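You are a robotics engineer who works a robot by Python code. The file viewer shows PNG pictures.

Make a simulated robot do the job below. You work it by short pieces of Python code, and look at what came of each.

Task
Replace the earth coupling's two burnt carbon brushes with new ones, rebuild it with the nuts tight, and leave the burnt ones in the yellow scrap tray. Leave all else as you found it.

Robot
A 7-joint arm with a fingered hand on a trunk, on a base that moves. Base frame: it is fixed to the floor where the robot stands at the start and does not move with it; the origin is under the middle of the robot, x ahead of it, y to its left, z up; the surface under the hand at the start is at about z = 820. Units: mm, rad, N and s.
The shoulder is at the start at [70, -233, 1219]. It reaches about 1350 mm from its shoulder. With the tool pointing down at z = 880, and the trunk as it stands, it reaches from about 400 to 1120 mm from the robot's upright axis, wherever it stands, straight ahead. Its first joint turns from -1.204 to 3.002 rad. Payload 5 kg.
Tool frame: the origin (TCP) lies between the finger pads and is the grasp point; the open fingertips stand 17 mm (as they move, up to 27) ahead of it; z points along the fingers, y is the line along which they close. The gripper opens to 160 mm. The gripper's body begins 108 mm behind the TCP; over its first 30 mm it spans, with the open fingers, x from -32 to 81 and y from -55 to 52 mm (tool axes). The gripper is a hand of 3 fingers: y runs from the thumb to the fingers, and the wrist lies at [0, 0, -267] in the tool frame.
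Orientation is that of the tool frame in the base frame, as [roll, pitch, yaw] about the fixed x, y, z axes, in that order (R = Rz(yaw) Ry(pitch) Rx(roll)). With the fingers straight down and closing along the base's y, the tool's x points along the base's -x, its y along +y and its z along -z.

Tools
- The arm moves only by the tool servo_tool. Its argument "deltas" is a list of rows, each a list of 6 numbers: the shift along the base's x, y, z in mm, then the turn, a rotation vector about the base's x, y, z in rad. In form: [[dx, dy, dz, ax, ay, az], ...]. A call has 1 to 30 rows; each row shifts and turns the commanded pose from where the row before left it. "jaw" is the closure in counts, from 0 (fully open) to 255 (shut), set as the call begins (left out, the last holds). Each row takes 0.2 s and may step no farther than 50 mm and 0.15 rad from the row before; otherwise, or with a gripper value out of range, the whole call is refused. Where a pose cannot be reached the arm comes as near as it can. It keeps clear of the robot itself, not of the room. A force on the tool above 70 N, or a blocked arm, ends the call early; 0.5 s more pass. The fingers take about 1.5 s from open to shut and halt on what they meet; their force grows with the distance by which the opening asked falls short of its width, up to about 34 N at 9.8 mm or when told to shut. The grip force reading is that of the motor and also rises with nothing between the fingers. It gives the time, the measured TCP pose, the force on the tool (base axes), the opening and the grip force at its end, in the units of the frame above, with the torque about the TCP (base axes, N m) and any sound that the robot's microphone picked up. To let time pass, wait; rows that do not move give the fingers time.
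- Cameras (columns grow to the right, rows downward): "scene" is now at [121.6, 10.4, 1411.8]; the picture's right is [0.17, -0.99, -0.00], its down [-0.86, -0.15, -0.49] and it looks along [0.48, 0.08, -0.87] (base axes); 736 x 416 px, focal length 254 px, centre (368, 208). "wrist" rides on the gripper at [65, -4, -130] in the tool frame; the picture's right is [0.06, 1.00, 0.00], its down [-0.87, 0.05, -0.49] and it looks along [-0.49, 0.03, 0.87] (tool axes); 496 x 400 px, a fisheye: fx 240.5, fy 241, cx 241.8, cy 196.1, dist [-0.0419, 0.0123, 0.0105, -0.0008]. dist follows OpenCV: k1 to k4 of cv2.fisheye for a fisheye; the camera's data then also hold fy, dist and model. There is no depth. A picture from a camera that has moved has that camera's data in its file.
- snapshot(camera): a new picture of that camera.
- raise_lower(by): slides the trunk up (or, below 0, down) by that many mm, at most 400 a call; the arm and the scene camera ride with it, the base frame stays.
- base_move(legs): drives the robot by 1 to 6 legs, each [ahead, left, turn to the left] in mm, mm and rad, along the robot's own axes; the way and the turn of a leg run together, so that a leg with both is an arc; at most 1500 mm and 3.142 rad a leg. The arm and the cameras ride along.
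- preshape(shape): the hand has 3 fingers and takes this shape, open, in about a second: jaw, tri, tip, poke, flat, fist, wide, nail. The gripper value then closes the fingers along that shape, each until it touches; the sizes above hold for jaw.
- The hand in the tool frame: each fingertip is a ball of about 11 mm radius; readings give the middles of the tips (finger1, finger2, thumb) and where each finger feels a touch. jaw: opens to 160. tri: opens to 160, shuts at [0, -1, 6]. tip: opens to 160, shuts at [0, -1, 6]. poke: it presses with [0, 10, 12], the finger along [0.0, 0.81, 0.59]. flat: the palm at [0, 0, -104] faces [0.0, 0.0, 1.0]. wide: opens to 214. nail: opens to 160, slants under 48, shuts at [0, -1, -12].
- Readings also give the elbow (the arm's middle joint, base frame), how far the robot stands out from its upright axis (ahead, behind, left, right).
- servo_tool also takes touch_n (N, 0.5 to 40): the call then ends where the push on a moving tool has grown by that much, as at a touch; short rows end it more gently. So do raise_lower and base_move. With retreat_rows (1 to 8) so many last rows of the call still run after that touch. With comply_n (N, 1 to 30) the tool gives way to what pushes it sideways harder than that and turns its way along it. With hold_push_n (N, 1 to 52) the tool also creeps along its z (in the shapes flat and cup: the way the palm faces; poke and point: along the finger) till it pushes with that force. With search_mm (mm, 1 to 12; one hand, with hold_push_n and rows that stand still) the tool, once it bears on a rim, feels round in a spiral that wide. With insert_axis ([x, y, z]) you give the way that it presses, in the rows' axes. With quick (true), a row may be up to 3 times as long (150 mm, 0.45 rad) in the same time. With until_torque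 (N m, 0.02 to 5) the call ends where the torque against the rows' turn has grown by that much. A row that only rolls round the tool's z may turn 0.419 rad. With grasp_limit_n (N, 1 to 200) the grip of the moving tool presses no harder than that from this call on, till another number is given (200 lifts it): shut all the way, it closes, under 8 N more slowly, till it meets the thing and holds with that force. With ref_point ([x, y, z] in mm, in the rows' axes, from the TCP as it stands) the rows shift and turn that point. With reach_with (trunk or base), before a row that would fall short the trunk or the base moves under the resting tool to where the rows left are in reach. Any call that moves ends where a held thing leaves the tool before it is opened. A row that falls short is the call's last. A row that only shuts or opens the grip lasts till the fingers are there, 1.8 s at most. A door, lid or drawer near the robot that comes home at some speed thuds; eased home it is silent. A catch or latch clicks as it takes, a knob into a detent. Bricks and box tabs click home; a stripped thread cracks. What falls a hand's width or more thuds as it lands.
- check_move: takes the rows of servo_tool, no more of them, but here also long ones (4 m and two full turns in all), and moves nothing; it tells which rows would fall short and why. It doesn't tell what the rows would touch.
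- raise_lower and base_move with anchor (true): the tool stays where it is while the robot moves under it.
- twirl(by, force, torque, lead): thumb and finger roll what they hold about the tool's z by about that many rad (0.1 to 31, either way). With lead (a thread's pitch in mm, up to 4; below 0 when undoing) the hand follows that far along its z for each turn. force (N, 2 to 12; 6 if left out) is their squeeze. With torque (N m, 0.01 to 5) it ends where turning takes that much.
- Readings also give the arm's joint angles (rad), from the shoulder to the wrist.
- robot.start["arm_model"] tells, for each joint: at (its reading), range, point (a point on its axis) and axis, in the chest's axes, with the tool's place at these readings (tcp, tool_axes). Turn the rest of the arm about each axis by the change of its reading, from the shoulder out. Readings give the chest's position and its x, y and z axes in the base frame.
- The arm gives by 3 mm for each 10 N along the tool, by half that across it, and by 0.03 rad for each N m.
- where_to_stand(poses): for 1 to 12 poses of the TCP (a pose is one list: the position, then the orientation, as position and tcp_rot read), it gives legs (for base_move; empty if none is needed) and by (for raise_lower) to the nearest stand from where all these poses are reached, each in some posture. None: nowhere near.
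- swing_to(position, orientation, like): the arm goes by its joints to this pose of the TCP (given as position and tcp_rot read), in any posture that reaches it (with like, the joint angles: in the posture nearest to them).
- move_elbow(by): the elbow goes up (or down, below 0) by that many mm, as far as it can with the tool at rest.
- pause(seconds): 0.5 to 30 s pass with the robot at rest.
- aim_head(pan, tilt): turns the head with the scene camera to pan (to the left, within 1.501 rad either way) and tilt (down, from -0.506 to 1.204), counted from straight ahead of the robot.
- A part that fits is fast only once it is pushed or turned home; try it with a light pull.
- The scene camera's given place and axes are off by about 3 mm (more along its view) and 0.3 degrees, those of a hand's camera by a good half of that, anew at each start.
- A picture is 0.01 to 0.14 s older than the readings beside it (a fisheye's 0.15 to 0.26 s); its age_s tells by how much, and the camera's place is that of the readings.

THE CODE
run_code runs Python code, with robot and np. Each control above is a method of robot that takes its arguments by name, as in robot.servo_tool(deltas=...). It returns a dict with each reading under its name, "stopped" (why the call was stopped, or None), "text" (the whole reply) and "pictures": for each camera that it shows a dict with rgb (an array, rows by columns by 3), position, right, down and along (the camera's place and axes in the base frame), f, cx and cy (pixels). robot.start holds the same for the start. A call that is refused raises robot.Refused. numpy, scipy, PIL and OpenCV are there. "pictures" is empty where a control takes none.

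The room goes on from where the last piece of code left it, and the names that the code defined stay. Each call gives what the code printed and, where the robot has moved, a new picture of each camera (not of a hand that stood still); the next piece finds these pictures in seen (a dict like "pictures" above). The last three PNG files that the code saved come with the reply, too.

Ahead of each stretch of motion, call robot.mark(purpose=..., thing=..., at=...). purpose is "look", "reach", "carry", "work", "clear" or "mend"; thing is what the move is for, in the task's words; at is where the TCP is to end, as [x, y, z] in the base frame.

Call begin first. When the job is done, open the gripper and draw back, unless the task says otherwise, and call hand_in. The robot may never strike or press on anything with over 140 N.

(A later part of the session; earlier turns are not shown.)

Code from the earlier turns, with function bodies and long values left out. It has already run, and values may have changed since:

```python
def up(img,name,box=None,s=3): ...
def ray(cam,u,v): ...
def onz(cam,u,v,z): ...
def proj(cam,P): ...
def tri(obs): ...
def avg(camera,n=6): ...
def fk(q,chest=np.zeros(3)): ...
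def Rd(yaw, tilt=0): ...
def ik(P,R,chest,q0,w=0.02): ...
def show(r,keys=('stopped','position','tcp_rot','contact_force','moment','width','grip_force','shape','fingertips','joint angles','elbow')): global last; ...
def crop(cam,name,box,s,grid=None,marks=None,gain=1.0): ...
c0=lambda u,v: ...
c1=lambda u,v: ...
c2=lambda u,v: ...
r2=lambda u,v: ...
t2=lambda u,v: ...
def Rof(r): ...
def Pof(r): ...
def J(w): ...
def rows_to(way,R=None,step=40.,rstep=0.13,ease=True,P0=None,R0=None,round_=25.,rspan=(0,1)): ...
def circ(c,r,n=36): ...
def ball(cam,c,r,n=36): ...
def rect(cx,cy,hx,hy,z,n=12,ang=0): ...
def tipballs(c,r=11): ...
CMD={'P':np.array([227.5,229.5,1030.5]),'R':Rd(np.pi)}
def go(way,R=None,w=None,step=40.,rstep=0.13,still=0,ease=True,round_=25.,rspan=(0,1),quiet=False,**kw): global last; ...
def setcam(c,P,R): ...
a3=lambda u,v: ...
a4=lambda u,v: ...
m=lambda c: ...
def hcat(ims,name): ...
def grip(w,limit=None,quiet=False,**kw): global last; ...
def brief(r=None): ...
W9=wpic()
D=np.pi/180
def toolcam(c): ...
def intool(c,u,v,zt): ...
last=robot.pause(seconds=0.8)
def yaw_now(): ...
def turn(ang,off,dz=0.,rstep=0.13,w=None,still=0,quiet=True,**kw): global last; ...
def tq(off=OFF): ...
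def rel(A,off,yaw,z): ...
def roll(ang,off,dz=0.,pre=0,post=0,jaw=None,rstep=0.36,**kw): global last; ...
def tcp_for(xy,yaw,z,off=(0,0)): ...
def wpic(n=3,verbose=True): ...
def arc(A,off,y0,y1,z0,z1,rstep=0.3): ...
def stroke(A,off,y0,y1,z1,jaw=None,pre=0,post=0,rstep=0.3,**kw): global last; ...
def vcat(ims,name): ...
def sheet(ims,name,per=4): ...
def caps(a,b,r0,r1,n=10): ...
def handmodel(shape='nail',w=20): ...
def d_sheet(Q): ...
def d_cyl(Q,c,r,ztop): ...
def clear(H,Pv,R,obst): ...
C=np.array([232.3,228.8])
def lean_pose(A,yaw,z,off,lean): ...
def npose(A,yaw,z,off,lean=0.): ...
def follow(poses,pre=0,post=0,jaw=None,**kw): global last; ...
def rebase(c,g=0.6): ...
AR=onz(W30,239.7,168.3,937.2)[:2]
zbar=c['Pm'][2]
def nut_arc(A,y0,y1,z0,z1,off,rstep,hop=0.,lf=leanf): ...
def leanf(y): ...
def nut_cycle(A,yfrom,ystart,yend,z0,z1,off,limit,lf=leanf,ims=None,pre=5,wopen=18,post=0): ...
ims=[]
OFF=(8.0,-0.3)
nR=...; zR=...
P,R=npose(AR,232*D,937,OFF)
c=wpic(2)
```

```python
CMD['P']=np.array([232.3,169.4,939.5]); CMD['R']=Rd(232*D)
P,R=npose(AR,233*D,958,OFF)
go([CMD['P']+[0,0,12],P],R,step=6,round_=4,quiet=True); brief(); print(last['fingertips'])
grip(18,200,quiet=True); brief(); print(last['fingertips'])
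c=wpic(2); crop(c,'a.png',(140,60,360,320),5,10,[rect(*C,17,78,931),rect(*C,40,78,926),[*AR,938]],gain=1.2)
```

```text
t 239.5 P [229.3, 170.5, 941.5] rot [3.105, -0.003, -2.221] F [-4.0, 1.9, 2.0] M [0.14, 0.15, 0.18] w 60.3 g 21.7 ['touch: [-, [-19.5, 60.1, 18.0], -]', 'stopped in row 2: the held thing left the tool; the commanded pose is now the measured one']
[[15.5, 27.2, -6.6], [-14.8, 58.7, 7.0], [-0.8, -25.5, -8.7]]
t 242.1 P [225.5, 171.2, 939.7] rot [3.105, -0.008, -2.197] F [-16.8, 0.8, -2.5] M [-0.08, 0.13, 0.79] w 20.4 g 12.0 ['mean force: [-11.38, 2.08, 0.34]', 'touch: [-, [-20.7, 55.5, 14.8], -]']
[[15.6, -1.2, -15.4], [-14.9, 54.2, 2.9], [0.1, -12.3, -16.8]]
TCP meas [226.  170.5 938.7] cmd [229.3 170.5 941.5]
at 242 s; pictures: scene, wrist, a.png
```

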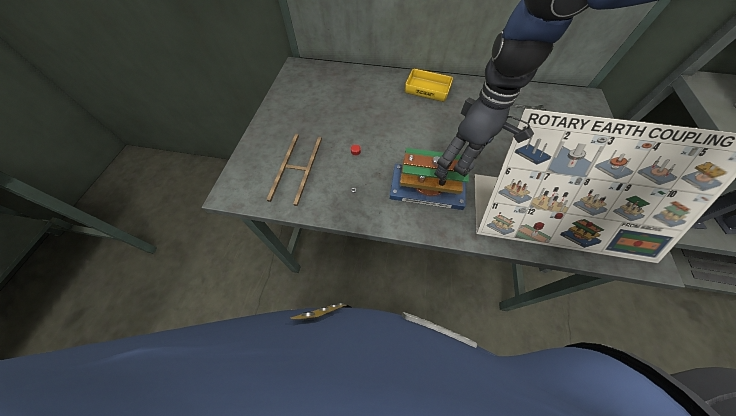

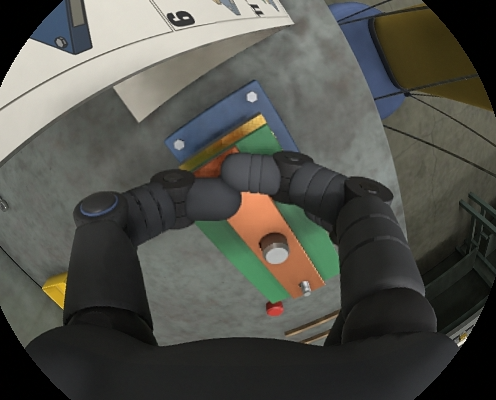

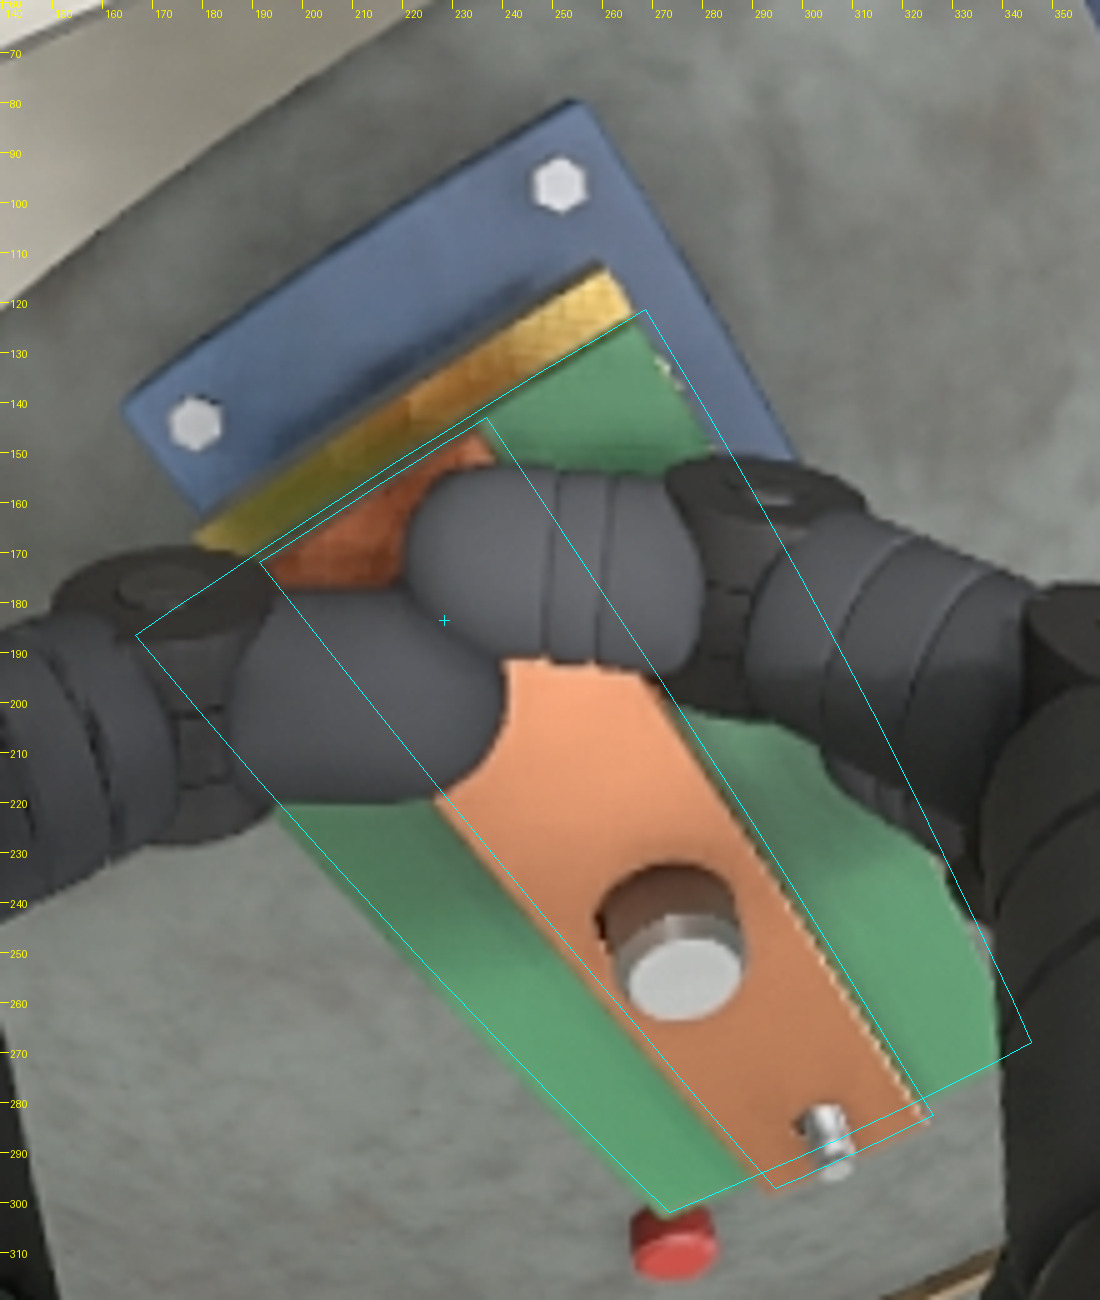

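```python
CMD['P']=np.array([229.3,170.5,941.5]); CMD['R']=Rof(last)
for k in range(3):
    go([[227.5,170.5,962]],step=7,w=44,quiet=True,grasp_limit_n=5); brief(); print(last['fingertips'])
    if not last['stopped'] or 'held thing' not in last['stopped']: break
c=wpic(2); crop(c,'a.png',(140,60,360,320),5,10,[rect(*C,17,78,931),rect(*C,40,78,926),[*AR,938]],gain=1.2)
```

```text
t 243.6 P [230.0, 168.4, 959.3] rot [3.113, -0.002, -2.221] F [-0.5, 0.2, 0.9] M [0.03, 0.02, 0.03] w 46.6 g 0.2 []
[[14.8, 33.0, -11.6], [-15.1, 31.4, -12.6], [0.3, -34.4, -13.1]]
TCP meas [230.  168.5 959.9] cmd [227.5 170.5 962. ]
at 244 s; pictures: scene, wrist, a.png
```

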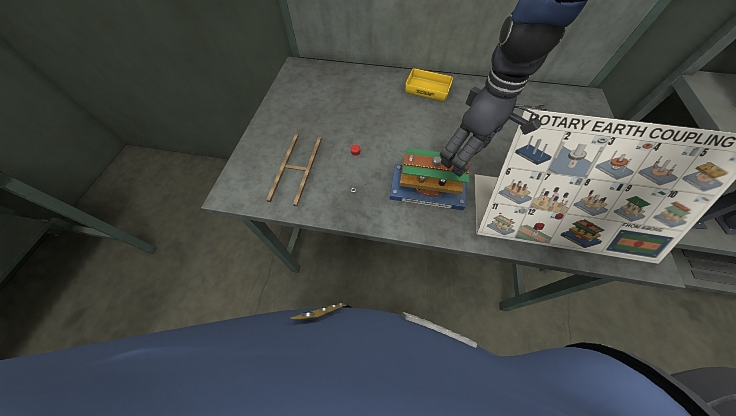

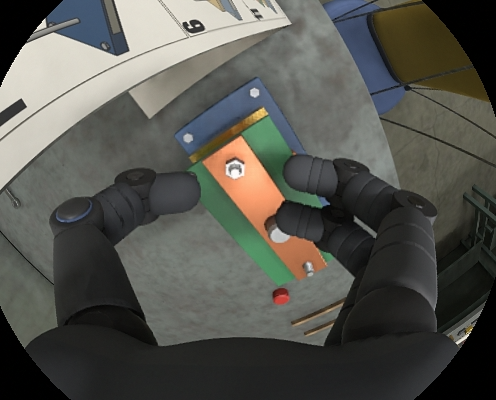

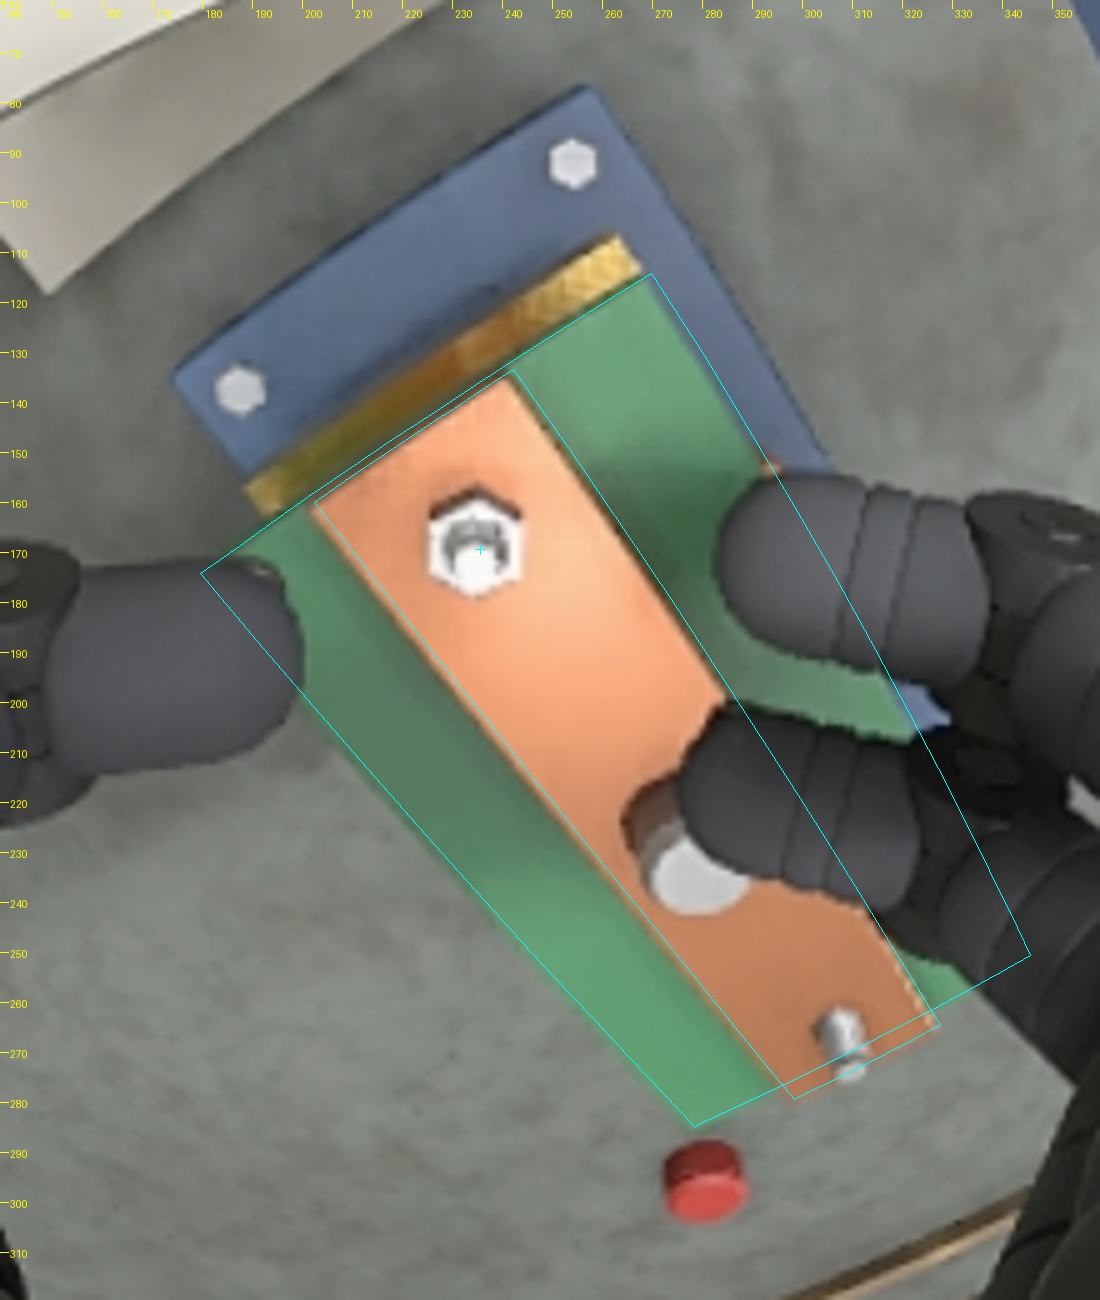

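```python
class Halt(Exception): pass
def chk():
    if last['stopped']: brief(); raise Halt(last['stopped'])
CMD['P']=c['Pm'].copy(); CMD['R']=c['R'].copy()
def nut_back(A,yfrom,yto,z,off,lf,wopen=18,hop=4.):
    up=npose(A,yfrom*D,z+hop,off,lf(yfrom*D)); here=(CMD['P'].copy(),CMD['R'].copy())
    follow([here,here,up]+nut_arc(A,yfrom*D,yto*D,z+hop,z+hop,off,0.3,lf=lf),jaw=J(wopen)); chk()
def nut_turn(A,y0,y1,z0,z1,off,limit,lf,ims=None,pre=5,post=0,rstep=0.3,**kw):
    f0=last['contact_force']
    if np.linalg.norm(f0)>4: brief(); raise Halt('force while open')
    c=wpic(1,False); rebase(c,0.5)
    if ims is not None: ims.append(crop(c,None,(218,150,268,200),9,10,[[*A,939]],gain=1.2))
    first=[npose(A,y0*D,z0,off,lf(y0*D))]
    follow(first*pre+nut_arc(A,y0*D,y1*D,z0,z1,off,rstep,lf=lf),jaw=255,grasp_limit_n=limit,post=post,**kw)
    print('z %.1f'%c['Pm'][2],end=' | '); brief(); chk()
    if np.hypot(*last['moment'][:2])>0.3: raise Halt('moment')
robot.mark(purpose="work",thing="right nut (undo by wrist strokes)",at=list(npose(AR,233*D,931,OFF)[0]))
P,R=npose(AR,233*D,935,OFF)
go([P+[0,0,12],P],R,w=18,step=5,round_=5,still=2,quiet=True,grasp_limit_n=200); brief(); chk()
ims=[]; zR=931.0
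try:
    nut_turn(AR,233,317,zR,zR,OFF,18,leanf,ims); nR+=1
    for k in range(3):
        nut_back(AR,317,233,zR,OFF,leanf)
        nut_turn(AR,233,317,zR,zR+0.2,OFF,14,leanf,ims); zR+=0.2; nR+=1
finally:
    sheet(ims,'a.png'); print(nR)
```

```text
t 245.6 P [234.9, 172.9, 936.9] rot [-3.137, -0.002, -2.222] F [-0.2, -0.1, -1.5] M [0.03, 0.04, -0.02] w 17.2 g 0.0 ['mean force: [0.17, -0.03, 0.06]']
z 936.6 | t 248.0 P [227.7, 174.2, 931.5] rot [-3.139, -0.096, -0.749] F [-1.1, -2.1, 6.6] M [-0.05, 0.06, -0.04] w 0.4 g 17.7 ['touch: [[9.3, 8.4, -2.2], -, [5.4, -5.2, -2.7]]']
z 935.8 | t 253.7 P [229.0, 172.2, 931.0] rot [-3.141, -0.096, -0.749] F [-2.5, 2.7, 3.9] M [-0.04, -0.03, -0.01] w 1.1 g 14.7 ['touch: [[10.2, 7.2, -3.1], -, [5.7, -4.0, -2.9]]']
z 934.2 | t 260.4 P [228.9, 172.5, 930.3] rot [-3.138, -0.093, -0.748] F [0.1, -2.3, -0.5] M [0.13, 0.16, -0.08] w 1.3 g 4.6 ['touch: [[11.2, 5.8, -6.0], -, [0.9, -4.5, -2.0]]']
z 935.2 | t 265.8 P [229.4, 172.7, 931.6] rot [-3.141, -0.095, -0.744] F [2.5, -0.2, 0.0] M [0.09, 0.07, -0.05] w 2.5 g 5.1 ['touch: [[11.7, 6.3, -5.8], -, [0.3, -5.3, -3.5]]']
7
at 266 s; pictures: scene, wrist, a.png
```

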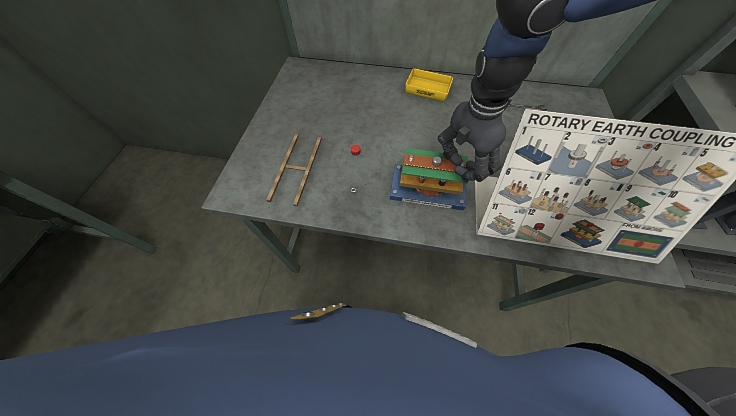

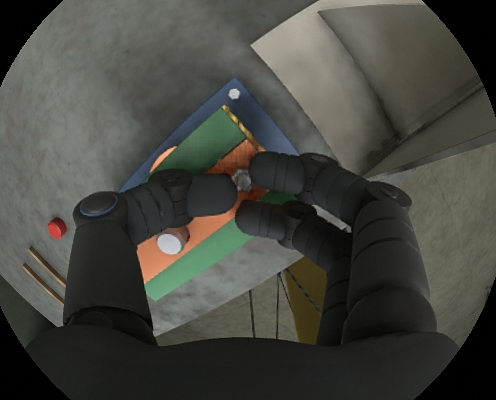

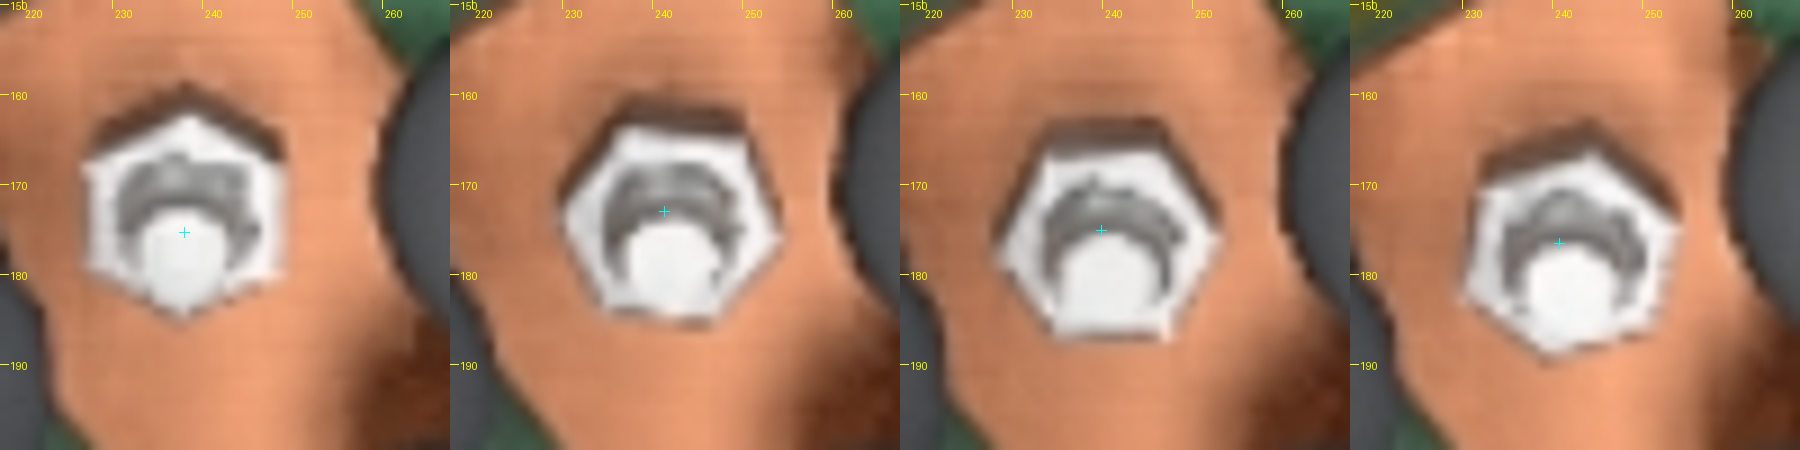

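```python
ims=[]
try:
    for k in range(9):
        nut_back(AR,317,233,zR,OFF,leanf,hop=3.5 if zR<932.5 else 2.0)
        nut_turn(AR,233,317,zR,zR+0.3,OFF,12,leanf,ims); zR+=0.3; nR+=1
finally:
    sheet(ims,'a.png',5); print(nR,zR)
```

```text
z 935.9 | t 271.5 P [228.9, 173.4, 931.2] rot [-3.139, -0.093, -0.752] F [-1.2, -0.2, -0.9] M [0.07, 0.03, -0.01] w 2.1 g 4.9 ['touch: [[11.0, 7.2, -6.3], -, [1.8, -5.7, -3.1]]']
z 934.9 | t 276.8 P [230.6, 172.7, 931.8] rot [-3.135, -0.096, -0.753] F [1.1, 1.1, 0.9] M [0.04, 0.0, -0.04] w 1.8 g 11.9 ['touch: [[9.7, 7.1, -5.5], -, [4.8, -4.7, -3.6]]']
z 936.4 | t 282.2 P [229.1, 171.9, 932.3] rot [-3.14, -0.093, -0.75] F [3.2, -1.1, 0.5] M [0.01, 0.02, 0.01] w 0.0 g 12.0 ['touch: [[10.2, 6.4, -4.6], -, [5.1, -5.0, -6.4]]']
z 933.8 | t 288.6 P [228.5, 174.3, 934.3] rot [-3.136, -0.098, -0.748] F [-4.7, 1.3, 1.9] M [-0.02, 0.0, -0.02] w 1.0 g 12.0 ['touch: [[9.8, 9.0, -3.3], -, [6.3, -5.2, -2.8]]']
z 935.9 | t 294.8 P [229.0, 171.6, 933.1] rot [-3.141, -0.095, -0.751] F [3.4, -2.3, 1.4] M [0.01, 0.0, 0.0] w 1.4 g 11.5 ['touch: [[8.6, 6.6, -2.2], -, [6.5, -6.4, -1.9]]']
z 933.5 | t 300.5 P [229.7, 170.9, 934.9] rot [-3.139, -0.097, -0.75] F [3.3, -3.4, 1.5] M [-0.03, 0.03, -0.03] w 1.1 g 11.6 ['touch: [[9.9, 5.5, -1.0], -, [3.9, -6.1, -3.7]]']
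z 935.8 | t 306.1 P [228.2, 172.5, 934.0] rot [-3.14, -0.098, -0.745] F [-2.9, 2.2, 3.8] M [-0.04, 0.02, 0.0] w 2.3 g 12.1 ['touch: [[8.9, 7.9, -2.5], -, [5.4, -5.0, -3.7]]']
z 936.6 | t 312.4 P [229.9, 172.2, 934.5] rot [-3.141, -0.1, -0.746] F [1.1, -1.4, 3.3] M [0.0, -0.02, -0.03] w 0.6 g 12.2 ['touch: [[8.0, 7.3, -1.6], -, [5.7, -6.2, -2.3]]']
z 936.5 | t 318.4 P [229.1, 173.6, 934.8] rot [-3.132, -0.097, -0.754] F [3.5, -0.5, 2.3] M [-0.02, 0.0, -0.01] w 0.6 g 12.2 ['touch: [[10.2, 8.1, -6.4], -, [4.8, -5.2, -2.9]]']
16 934.2999999999997
at 318 s; pictures: scene, wrist
```

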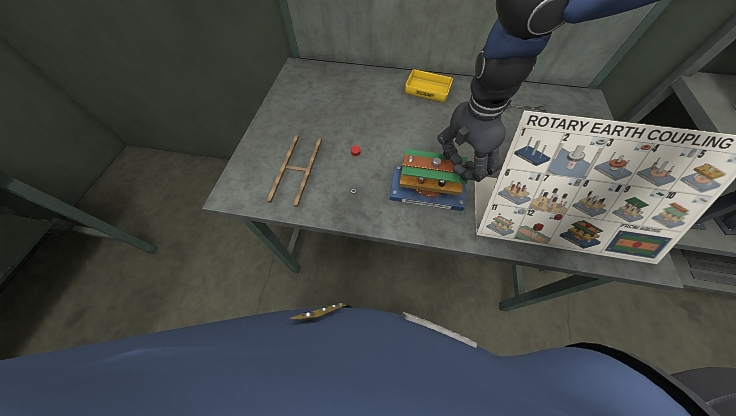

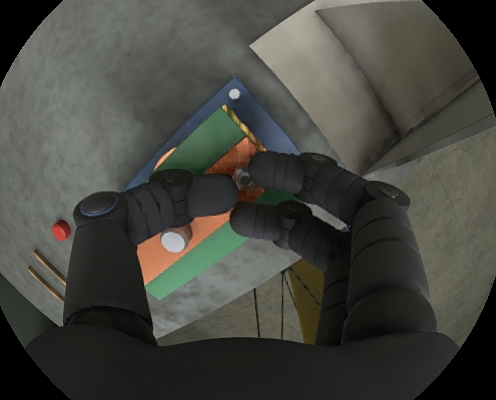

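```python
sheet(ims[1:],'b.png',4)
c=wpic(2); crop(c,'c.png',(205,145,285,215),11,10,gain=1.6)
```

```text
TCP meas [229.5 173.  934.3] cmd [228.6 172.5 933.7]
at 318 s; pictures: b.png, c.png
```

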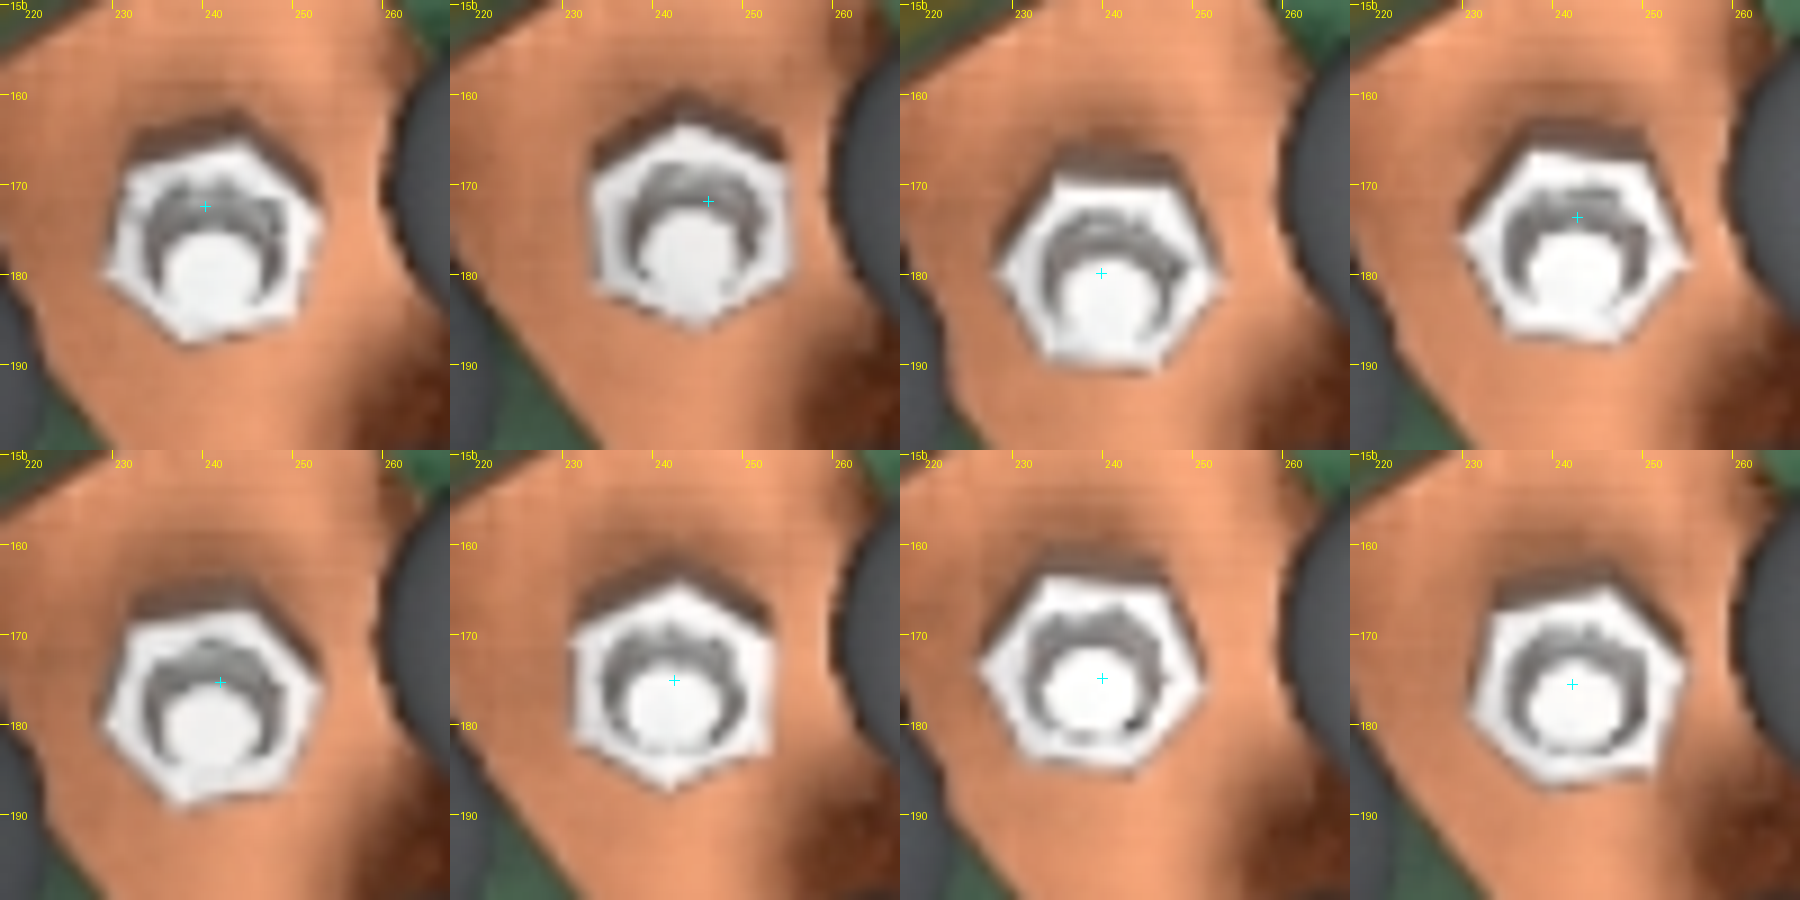

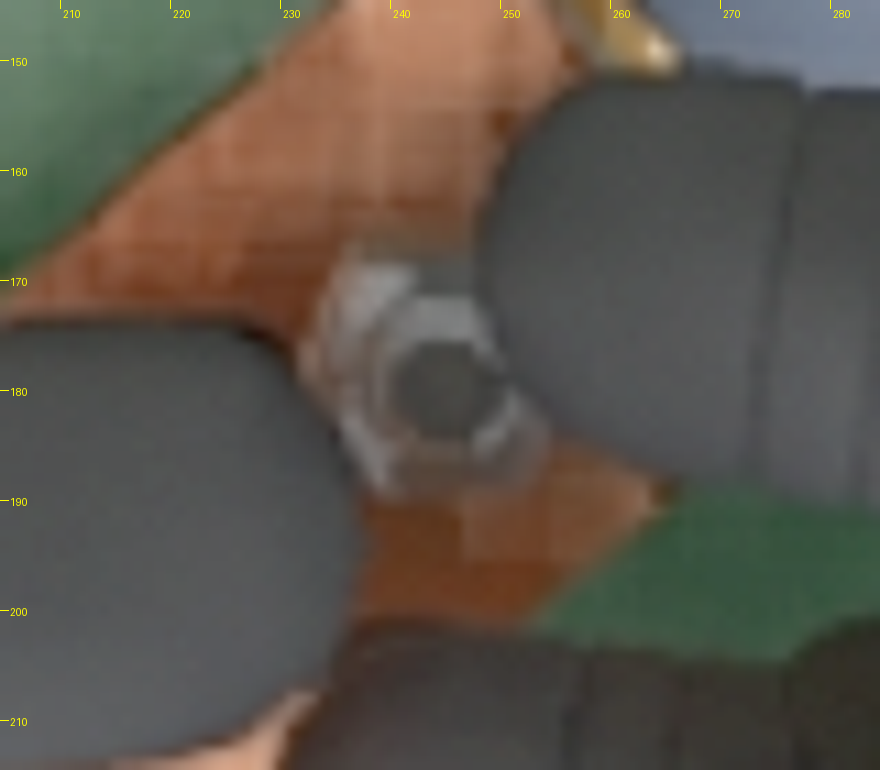

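```python
ims=[]
try:
    for k in range(3):
        nut_back(AR,317,233,zR,OFF,leanf,hop=1.5)
        nut_turn(AR,233,317,zR,zR+0.2,OFF,10,leanf,ims); zR+=0.2; nR+=1
    c=wpic(2); ims.append(crop(c,None,(218,150,268,200),9,10,gain=1.6))
    go([CMD['P']+[0,0,4]],step=1.5,ease=False,touch_n=4,quiet=True); brief()
    c=wpic(2); ims.append(crop(c,None,(218,150,268,200),9,10,gain=1.6))
finally:
    sheet(ims,'a.png',3); print(nR,zR)
```

```text
z 934.4 | t 324.2 P [228.7, 171.6, 934.8] rot [-3.138, -0.093, -0.746] F [-0.3, 0.7, 3.2] M [-0.05, 0.0, -0.03] w 1.9 g 10.2 ['touch: [[9.3, 6.7, -1.3], -, [5.3, -5.7, -3.3]]']
z 937.6 | t 329.6 P [228.0, 172.9, 933.9] rot [-3.14, -0.092, -0.749] F [-0.2, -0.7, 0.6] M [-0.01, 0.02, -0.02] w 0.0 g 9.9 ['touch: [[10.6, 6.4, -6.2], -, [5.2, -4.7, -5.9]]']
z 936.5 | t 334.8 P [229.9, 173.0, 933.9] rot [-3.137, -0.101, -0.747] F [-0.6, 1.9, 3.5] M [-0.03, -0.05, 0.02] w 1.9 g 10.3 ['touch: [[8.4, 8.4, -1.3], -, [5.4, -5.4, -5.3]]']
TCP meas [229.5 172.4 934.8] cmd [228.6 172.5 934.3]
t 335.9 P [228.8, 171.7, 938.2] rot [-3.135, -0.099, -0.753] F [-0.1, 0.2, -1.2] M [-0.02, 0.0, -0.02] w 0.9 g 4.3 ['touch: [[10.3, 8.2, -1.9], -, [5.6, -5.2, -4.0]]']
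TCP meas [228.7 171.9 938.1] cmd [228.6 172.5 938.3]
19 934.8999999999999
at 336 s; pictures: scene, wrist, a.png
```

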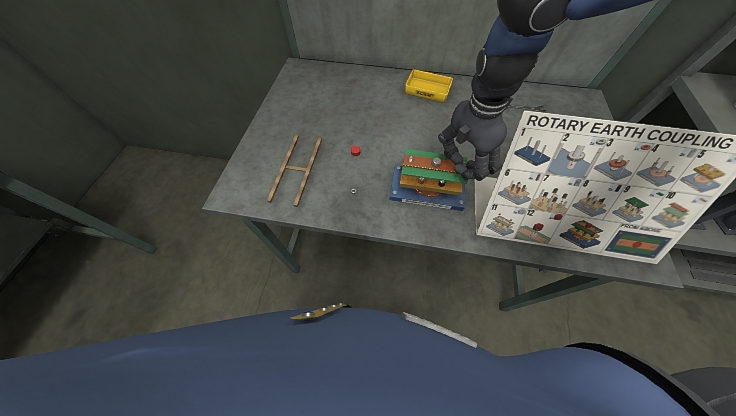

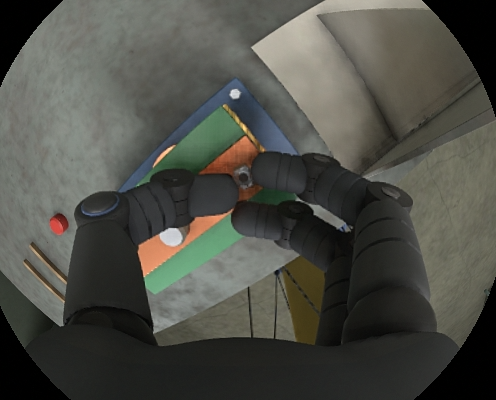

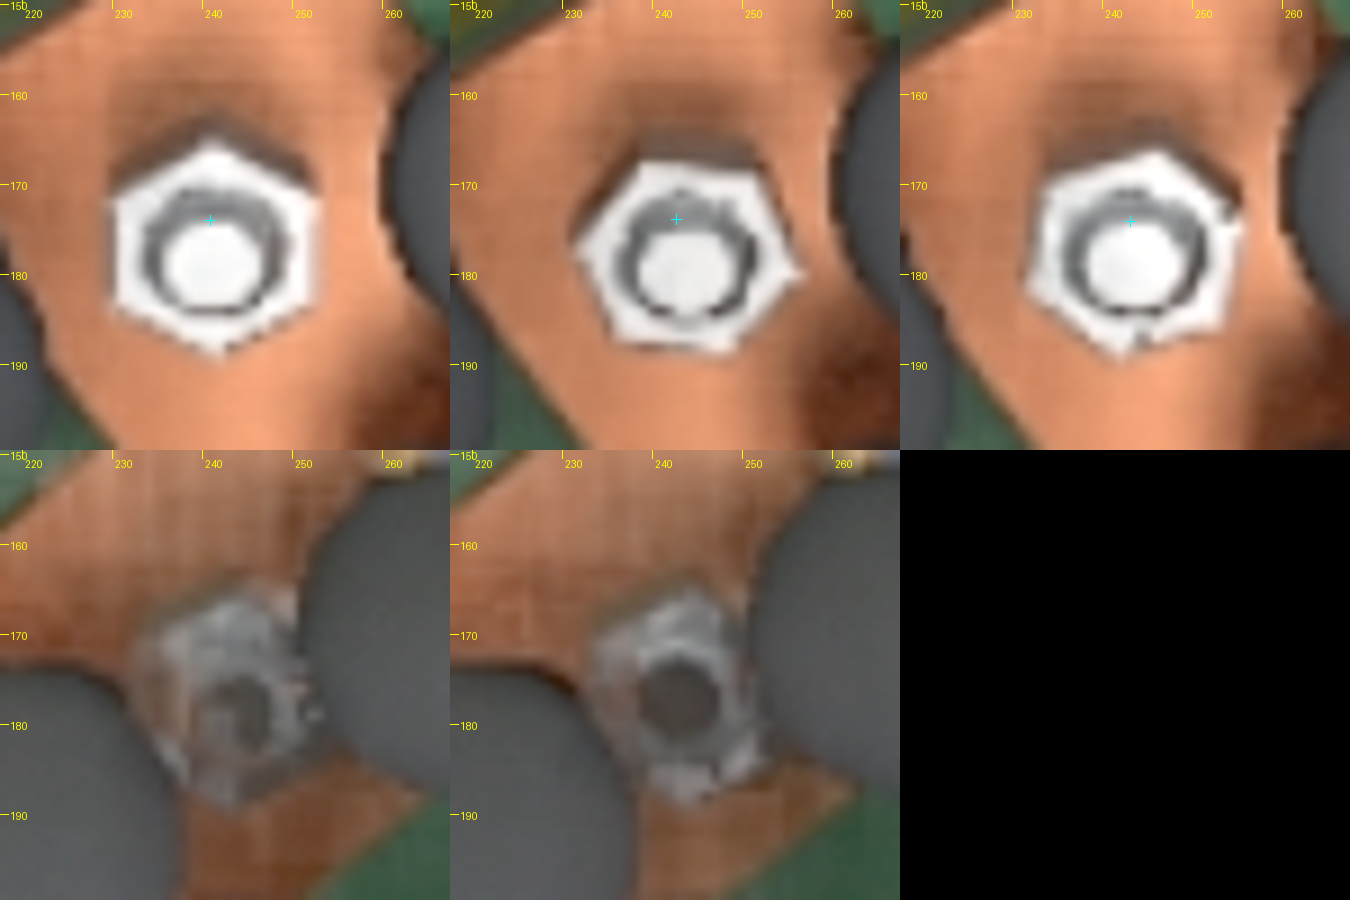

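```python
robot.mark(purpose="carry",thing="right nut (off the stud)",at=[228.6,172.5,954])
go([CMD['P']+[0,0,15]],step=4,touch_n=6,quiet=True); brief()
c=wpic(2); crop(c,'a.png',(205,145,285,215),11,10,gain=1.6)
```

```text
t 338.1 P [228.7, 173.6, 953.7] rot [-3.134, -0.099, -0.754] F [-0.2, 0.0, 0.4] M [-0.05, -0.02, 0.02] w 0.9 g 5.3 ['touch: [[9.8, 7.3, -1.0], -, [6.1, -6.3, -2.6]]']
TCP meas [228.9 172.6 953.2] cmd [228.6 172.5 953.3]
at 338 s; pictures: scene, wrist, a.png
```

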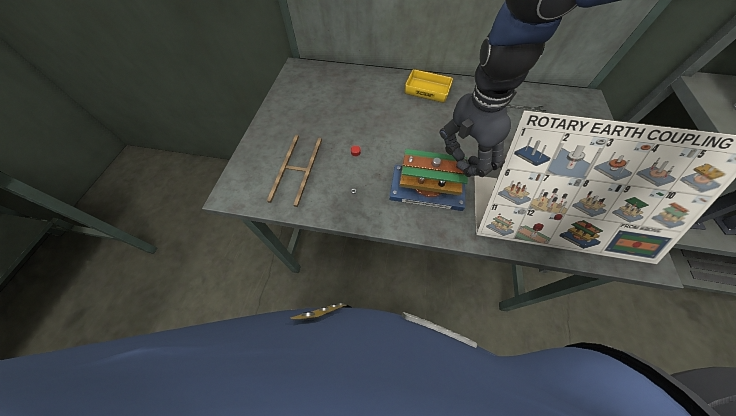

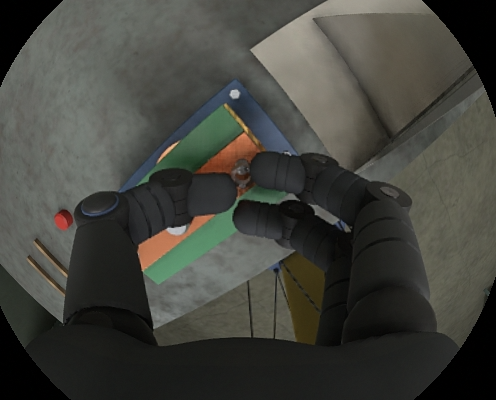

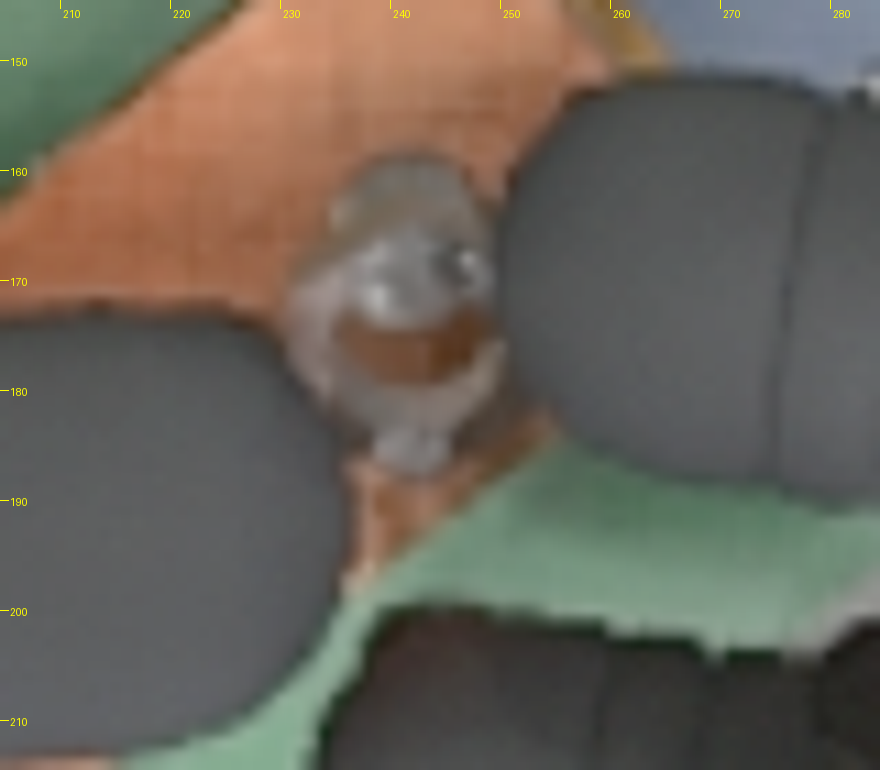

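```python
robot.mark(purpose="carry",thing="right nut (set aside on the bench)",at=[190,500,819])
go([[228,215,966],[205,440,962],[190,500,900],[190,500,830]],Rd(270*D),step=35,round_=40,rspan=(0.12,0.8),quiet=True); brief(); chk()
go([[190,500,812]],step=2,ease=False,touch_n=1.5,quiet=True); brief()
c=wpic(2); crop(c,'a.png',(205,145,285,215),11,10,gain=1.6)
```

```text
t 341.4 P [191.7, 502.3, 829.5] rot [-3.137, 0.0, -1.571] F [-0.5, 0.0, 0.6] M [0.01, 0.0, -0.03] w 0.2 g 4.4 ['touch: [[9.5, 7.7, -2.4], -, [5.7, -6.7, -2.1]]']
t 343.0 P [190.5, 501.0, 822.5] rot [-3.137, 0.0, -1.571] F [0.4, 0.1, -0.6] M [0.01, 0.01, 0.01] w 1.1 g 4.5 ['touch: [[8.6, 6.8, -2.3], -, [5.6, -5.2, -2.2]]', "stopped in row 6: the force on the tool changed by as much as was asked; the commanded pose now lies on the row's line, as far along as the tool got"]
TCP meas [190.4 500.9 821.8] cmd [190.5 501.  822.5]
at 343 s; pictures: scene, wrist, a.png
```

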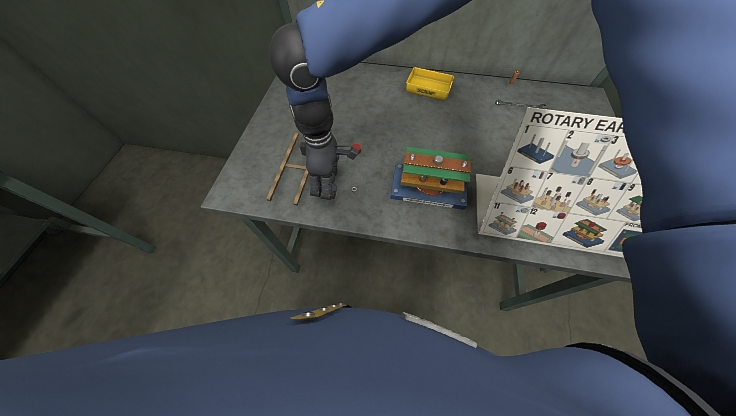

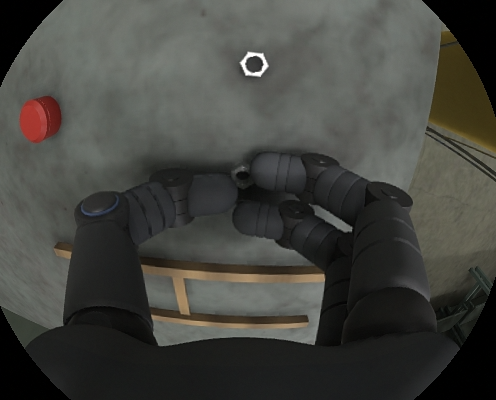

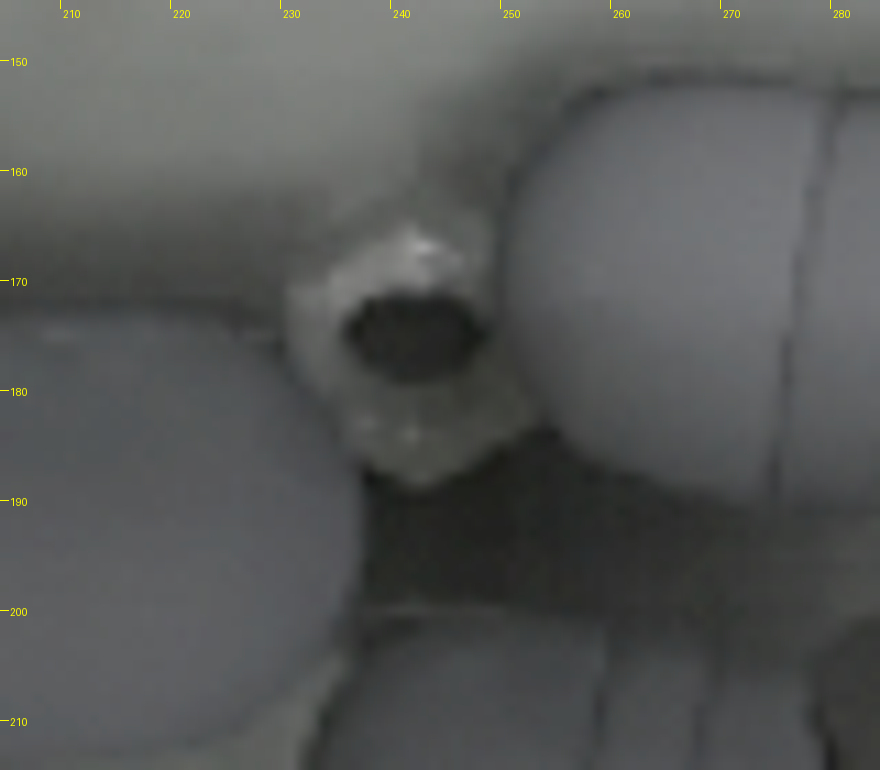

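```python
robot.mark(purpose="clear",thing="right nut",at=[190,495,900])
grip(22,200,quiet=True); brief()
go([[190.5,501,850],[195,490,900]],step=25,quiet=True); brief()
WN2=wpic(); crop(WN2,'a.png',(0,0,496,400),3,20,gain=1.2)
crop(W9,'b.png',(340,0,460,200),6,10)
```

```text
t 344.4 P [190.3, 500.9, 822.8] rot [-3.137, 0.0, -1.571] F [0.4, 1.1, 0.2] M [-0.03, 0.04, -0.02] w 21.6 g 0.0 ['mean force: [-0.11, 0.01, 0.11]']
t 345.9 P [192.4, 491.3, 900.9] rot [-3.137, 0.0, -1.571] F [-0.7, 0.0, 0.0] M [-0.02, 0.01, 0.02] w 22.0 g 0.0 []
TCP meas [192.2 490.4 900. ] cmd [195. 490. 900.]
at 346 s; pictures: scene, wrist, a.png, b.png
```

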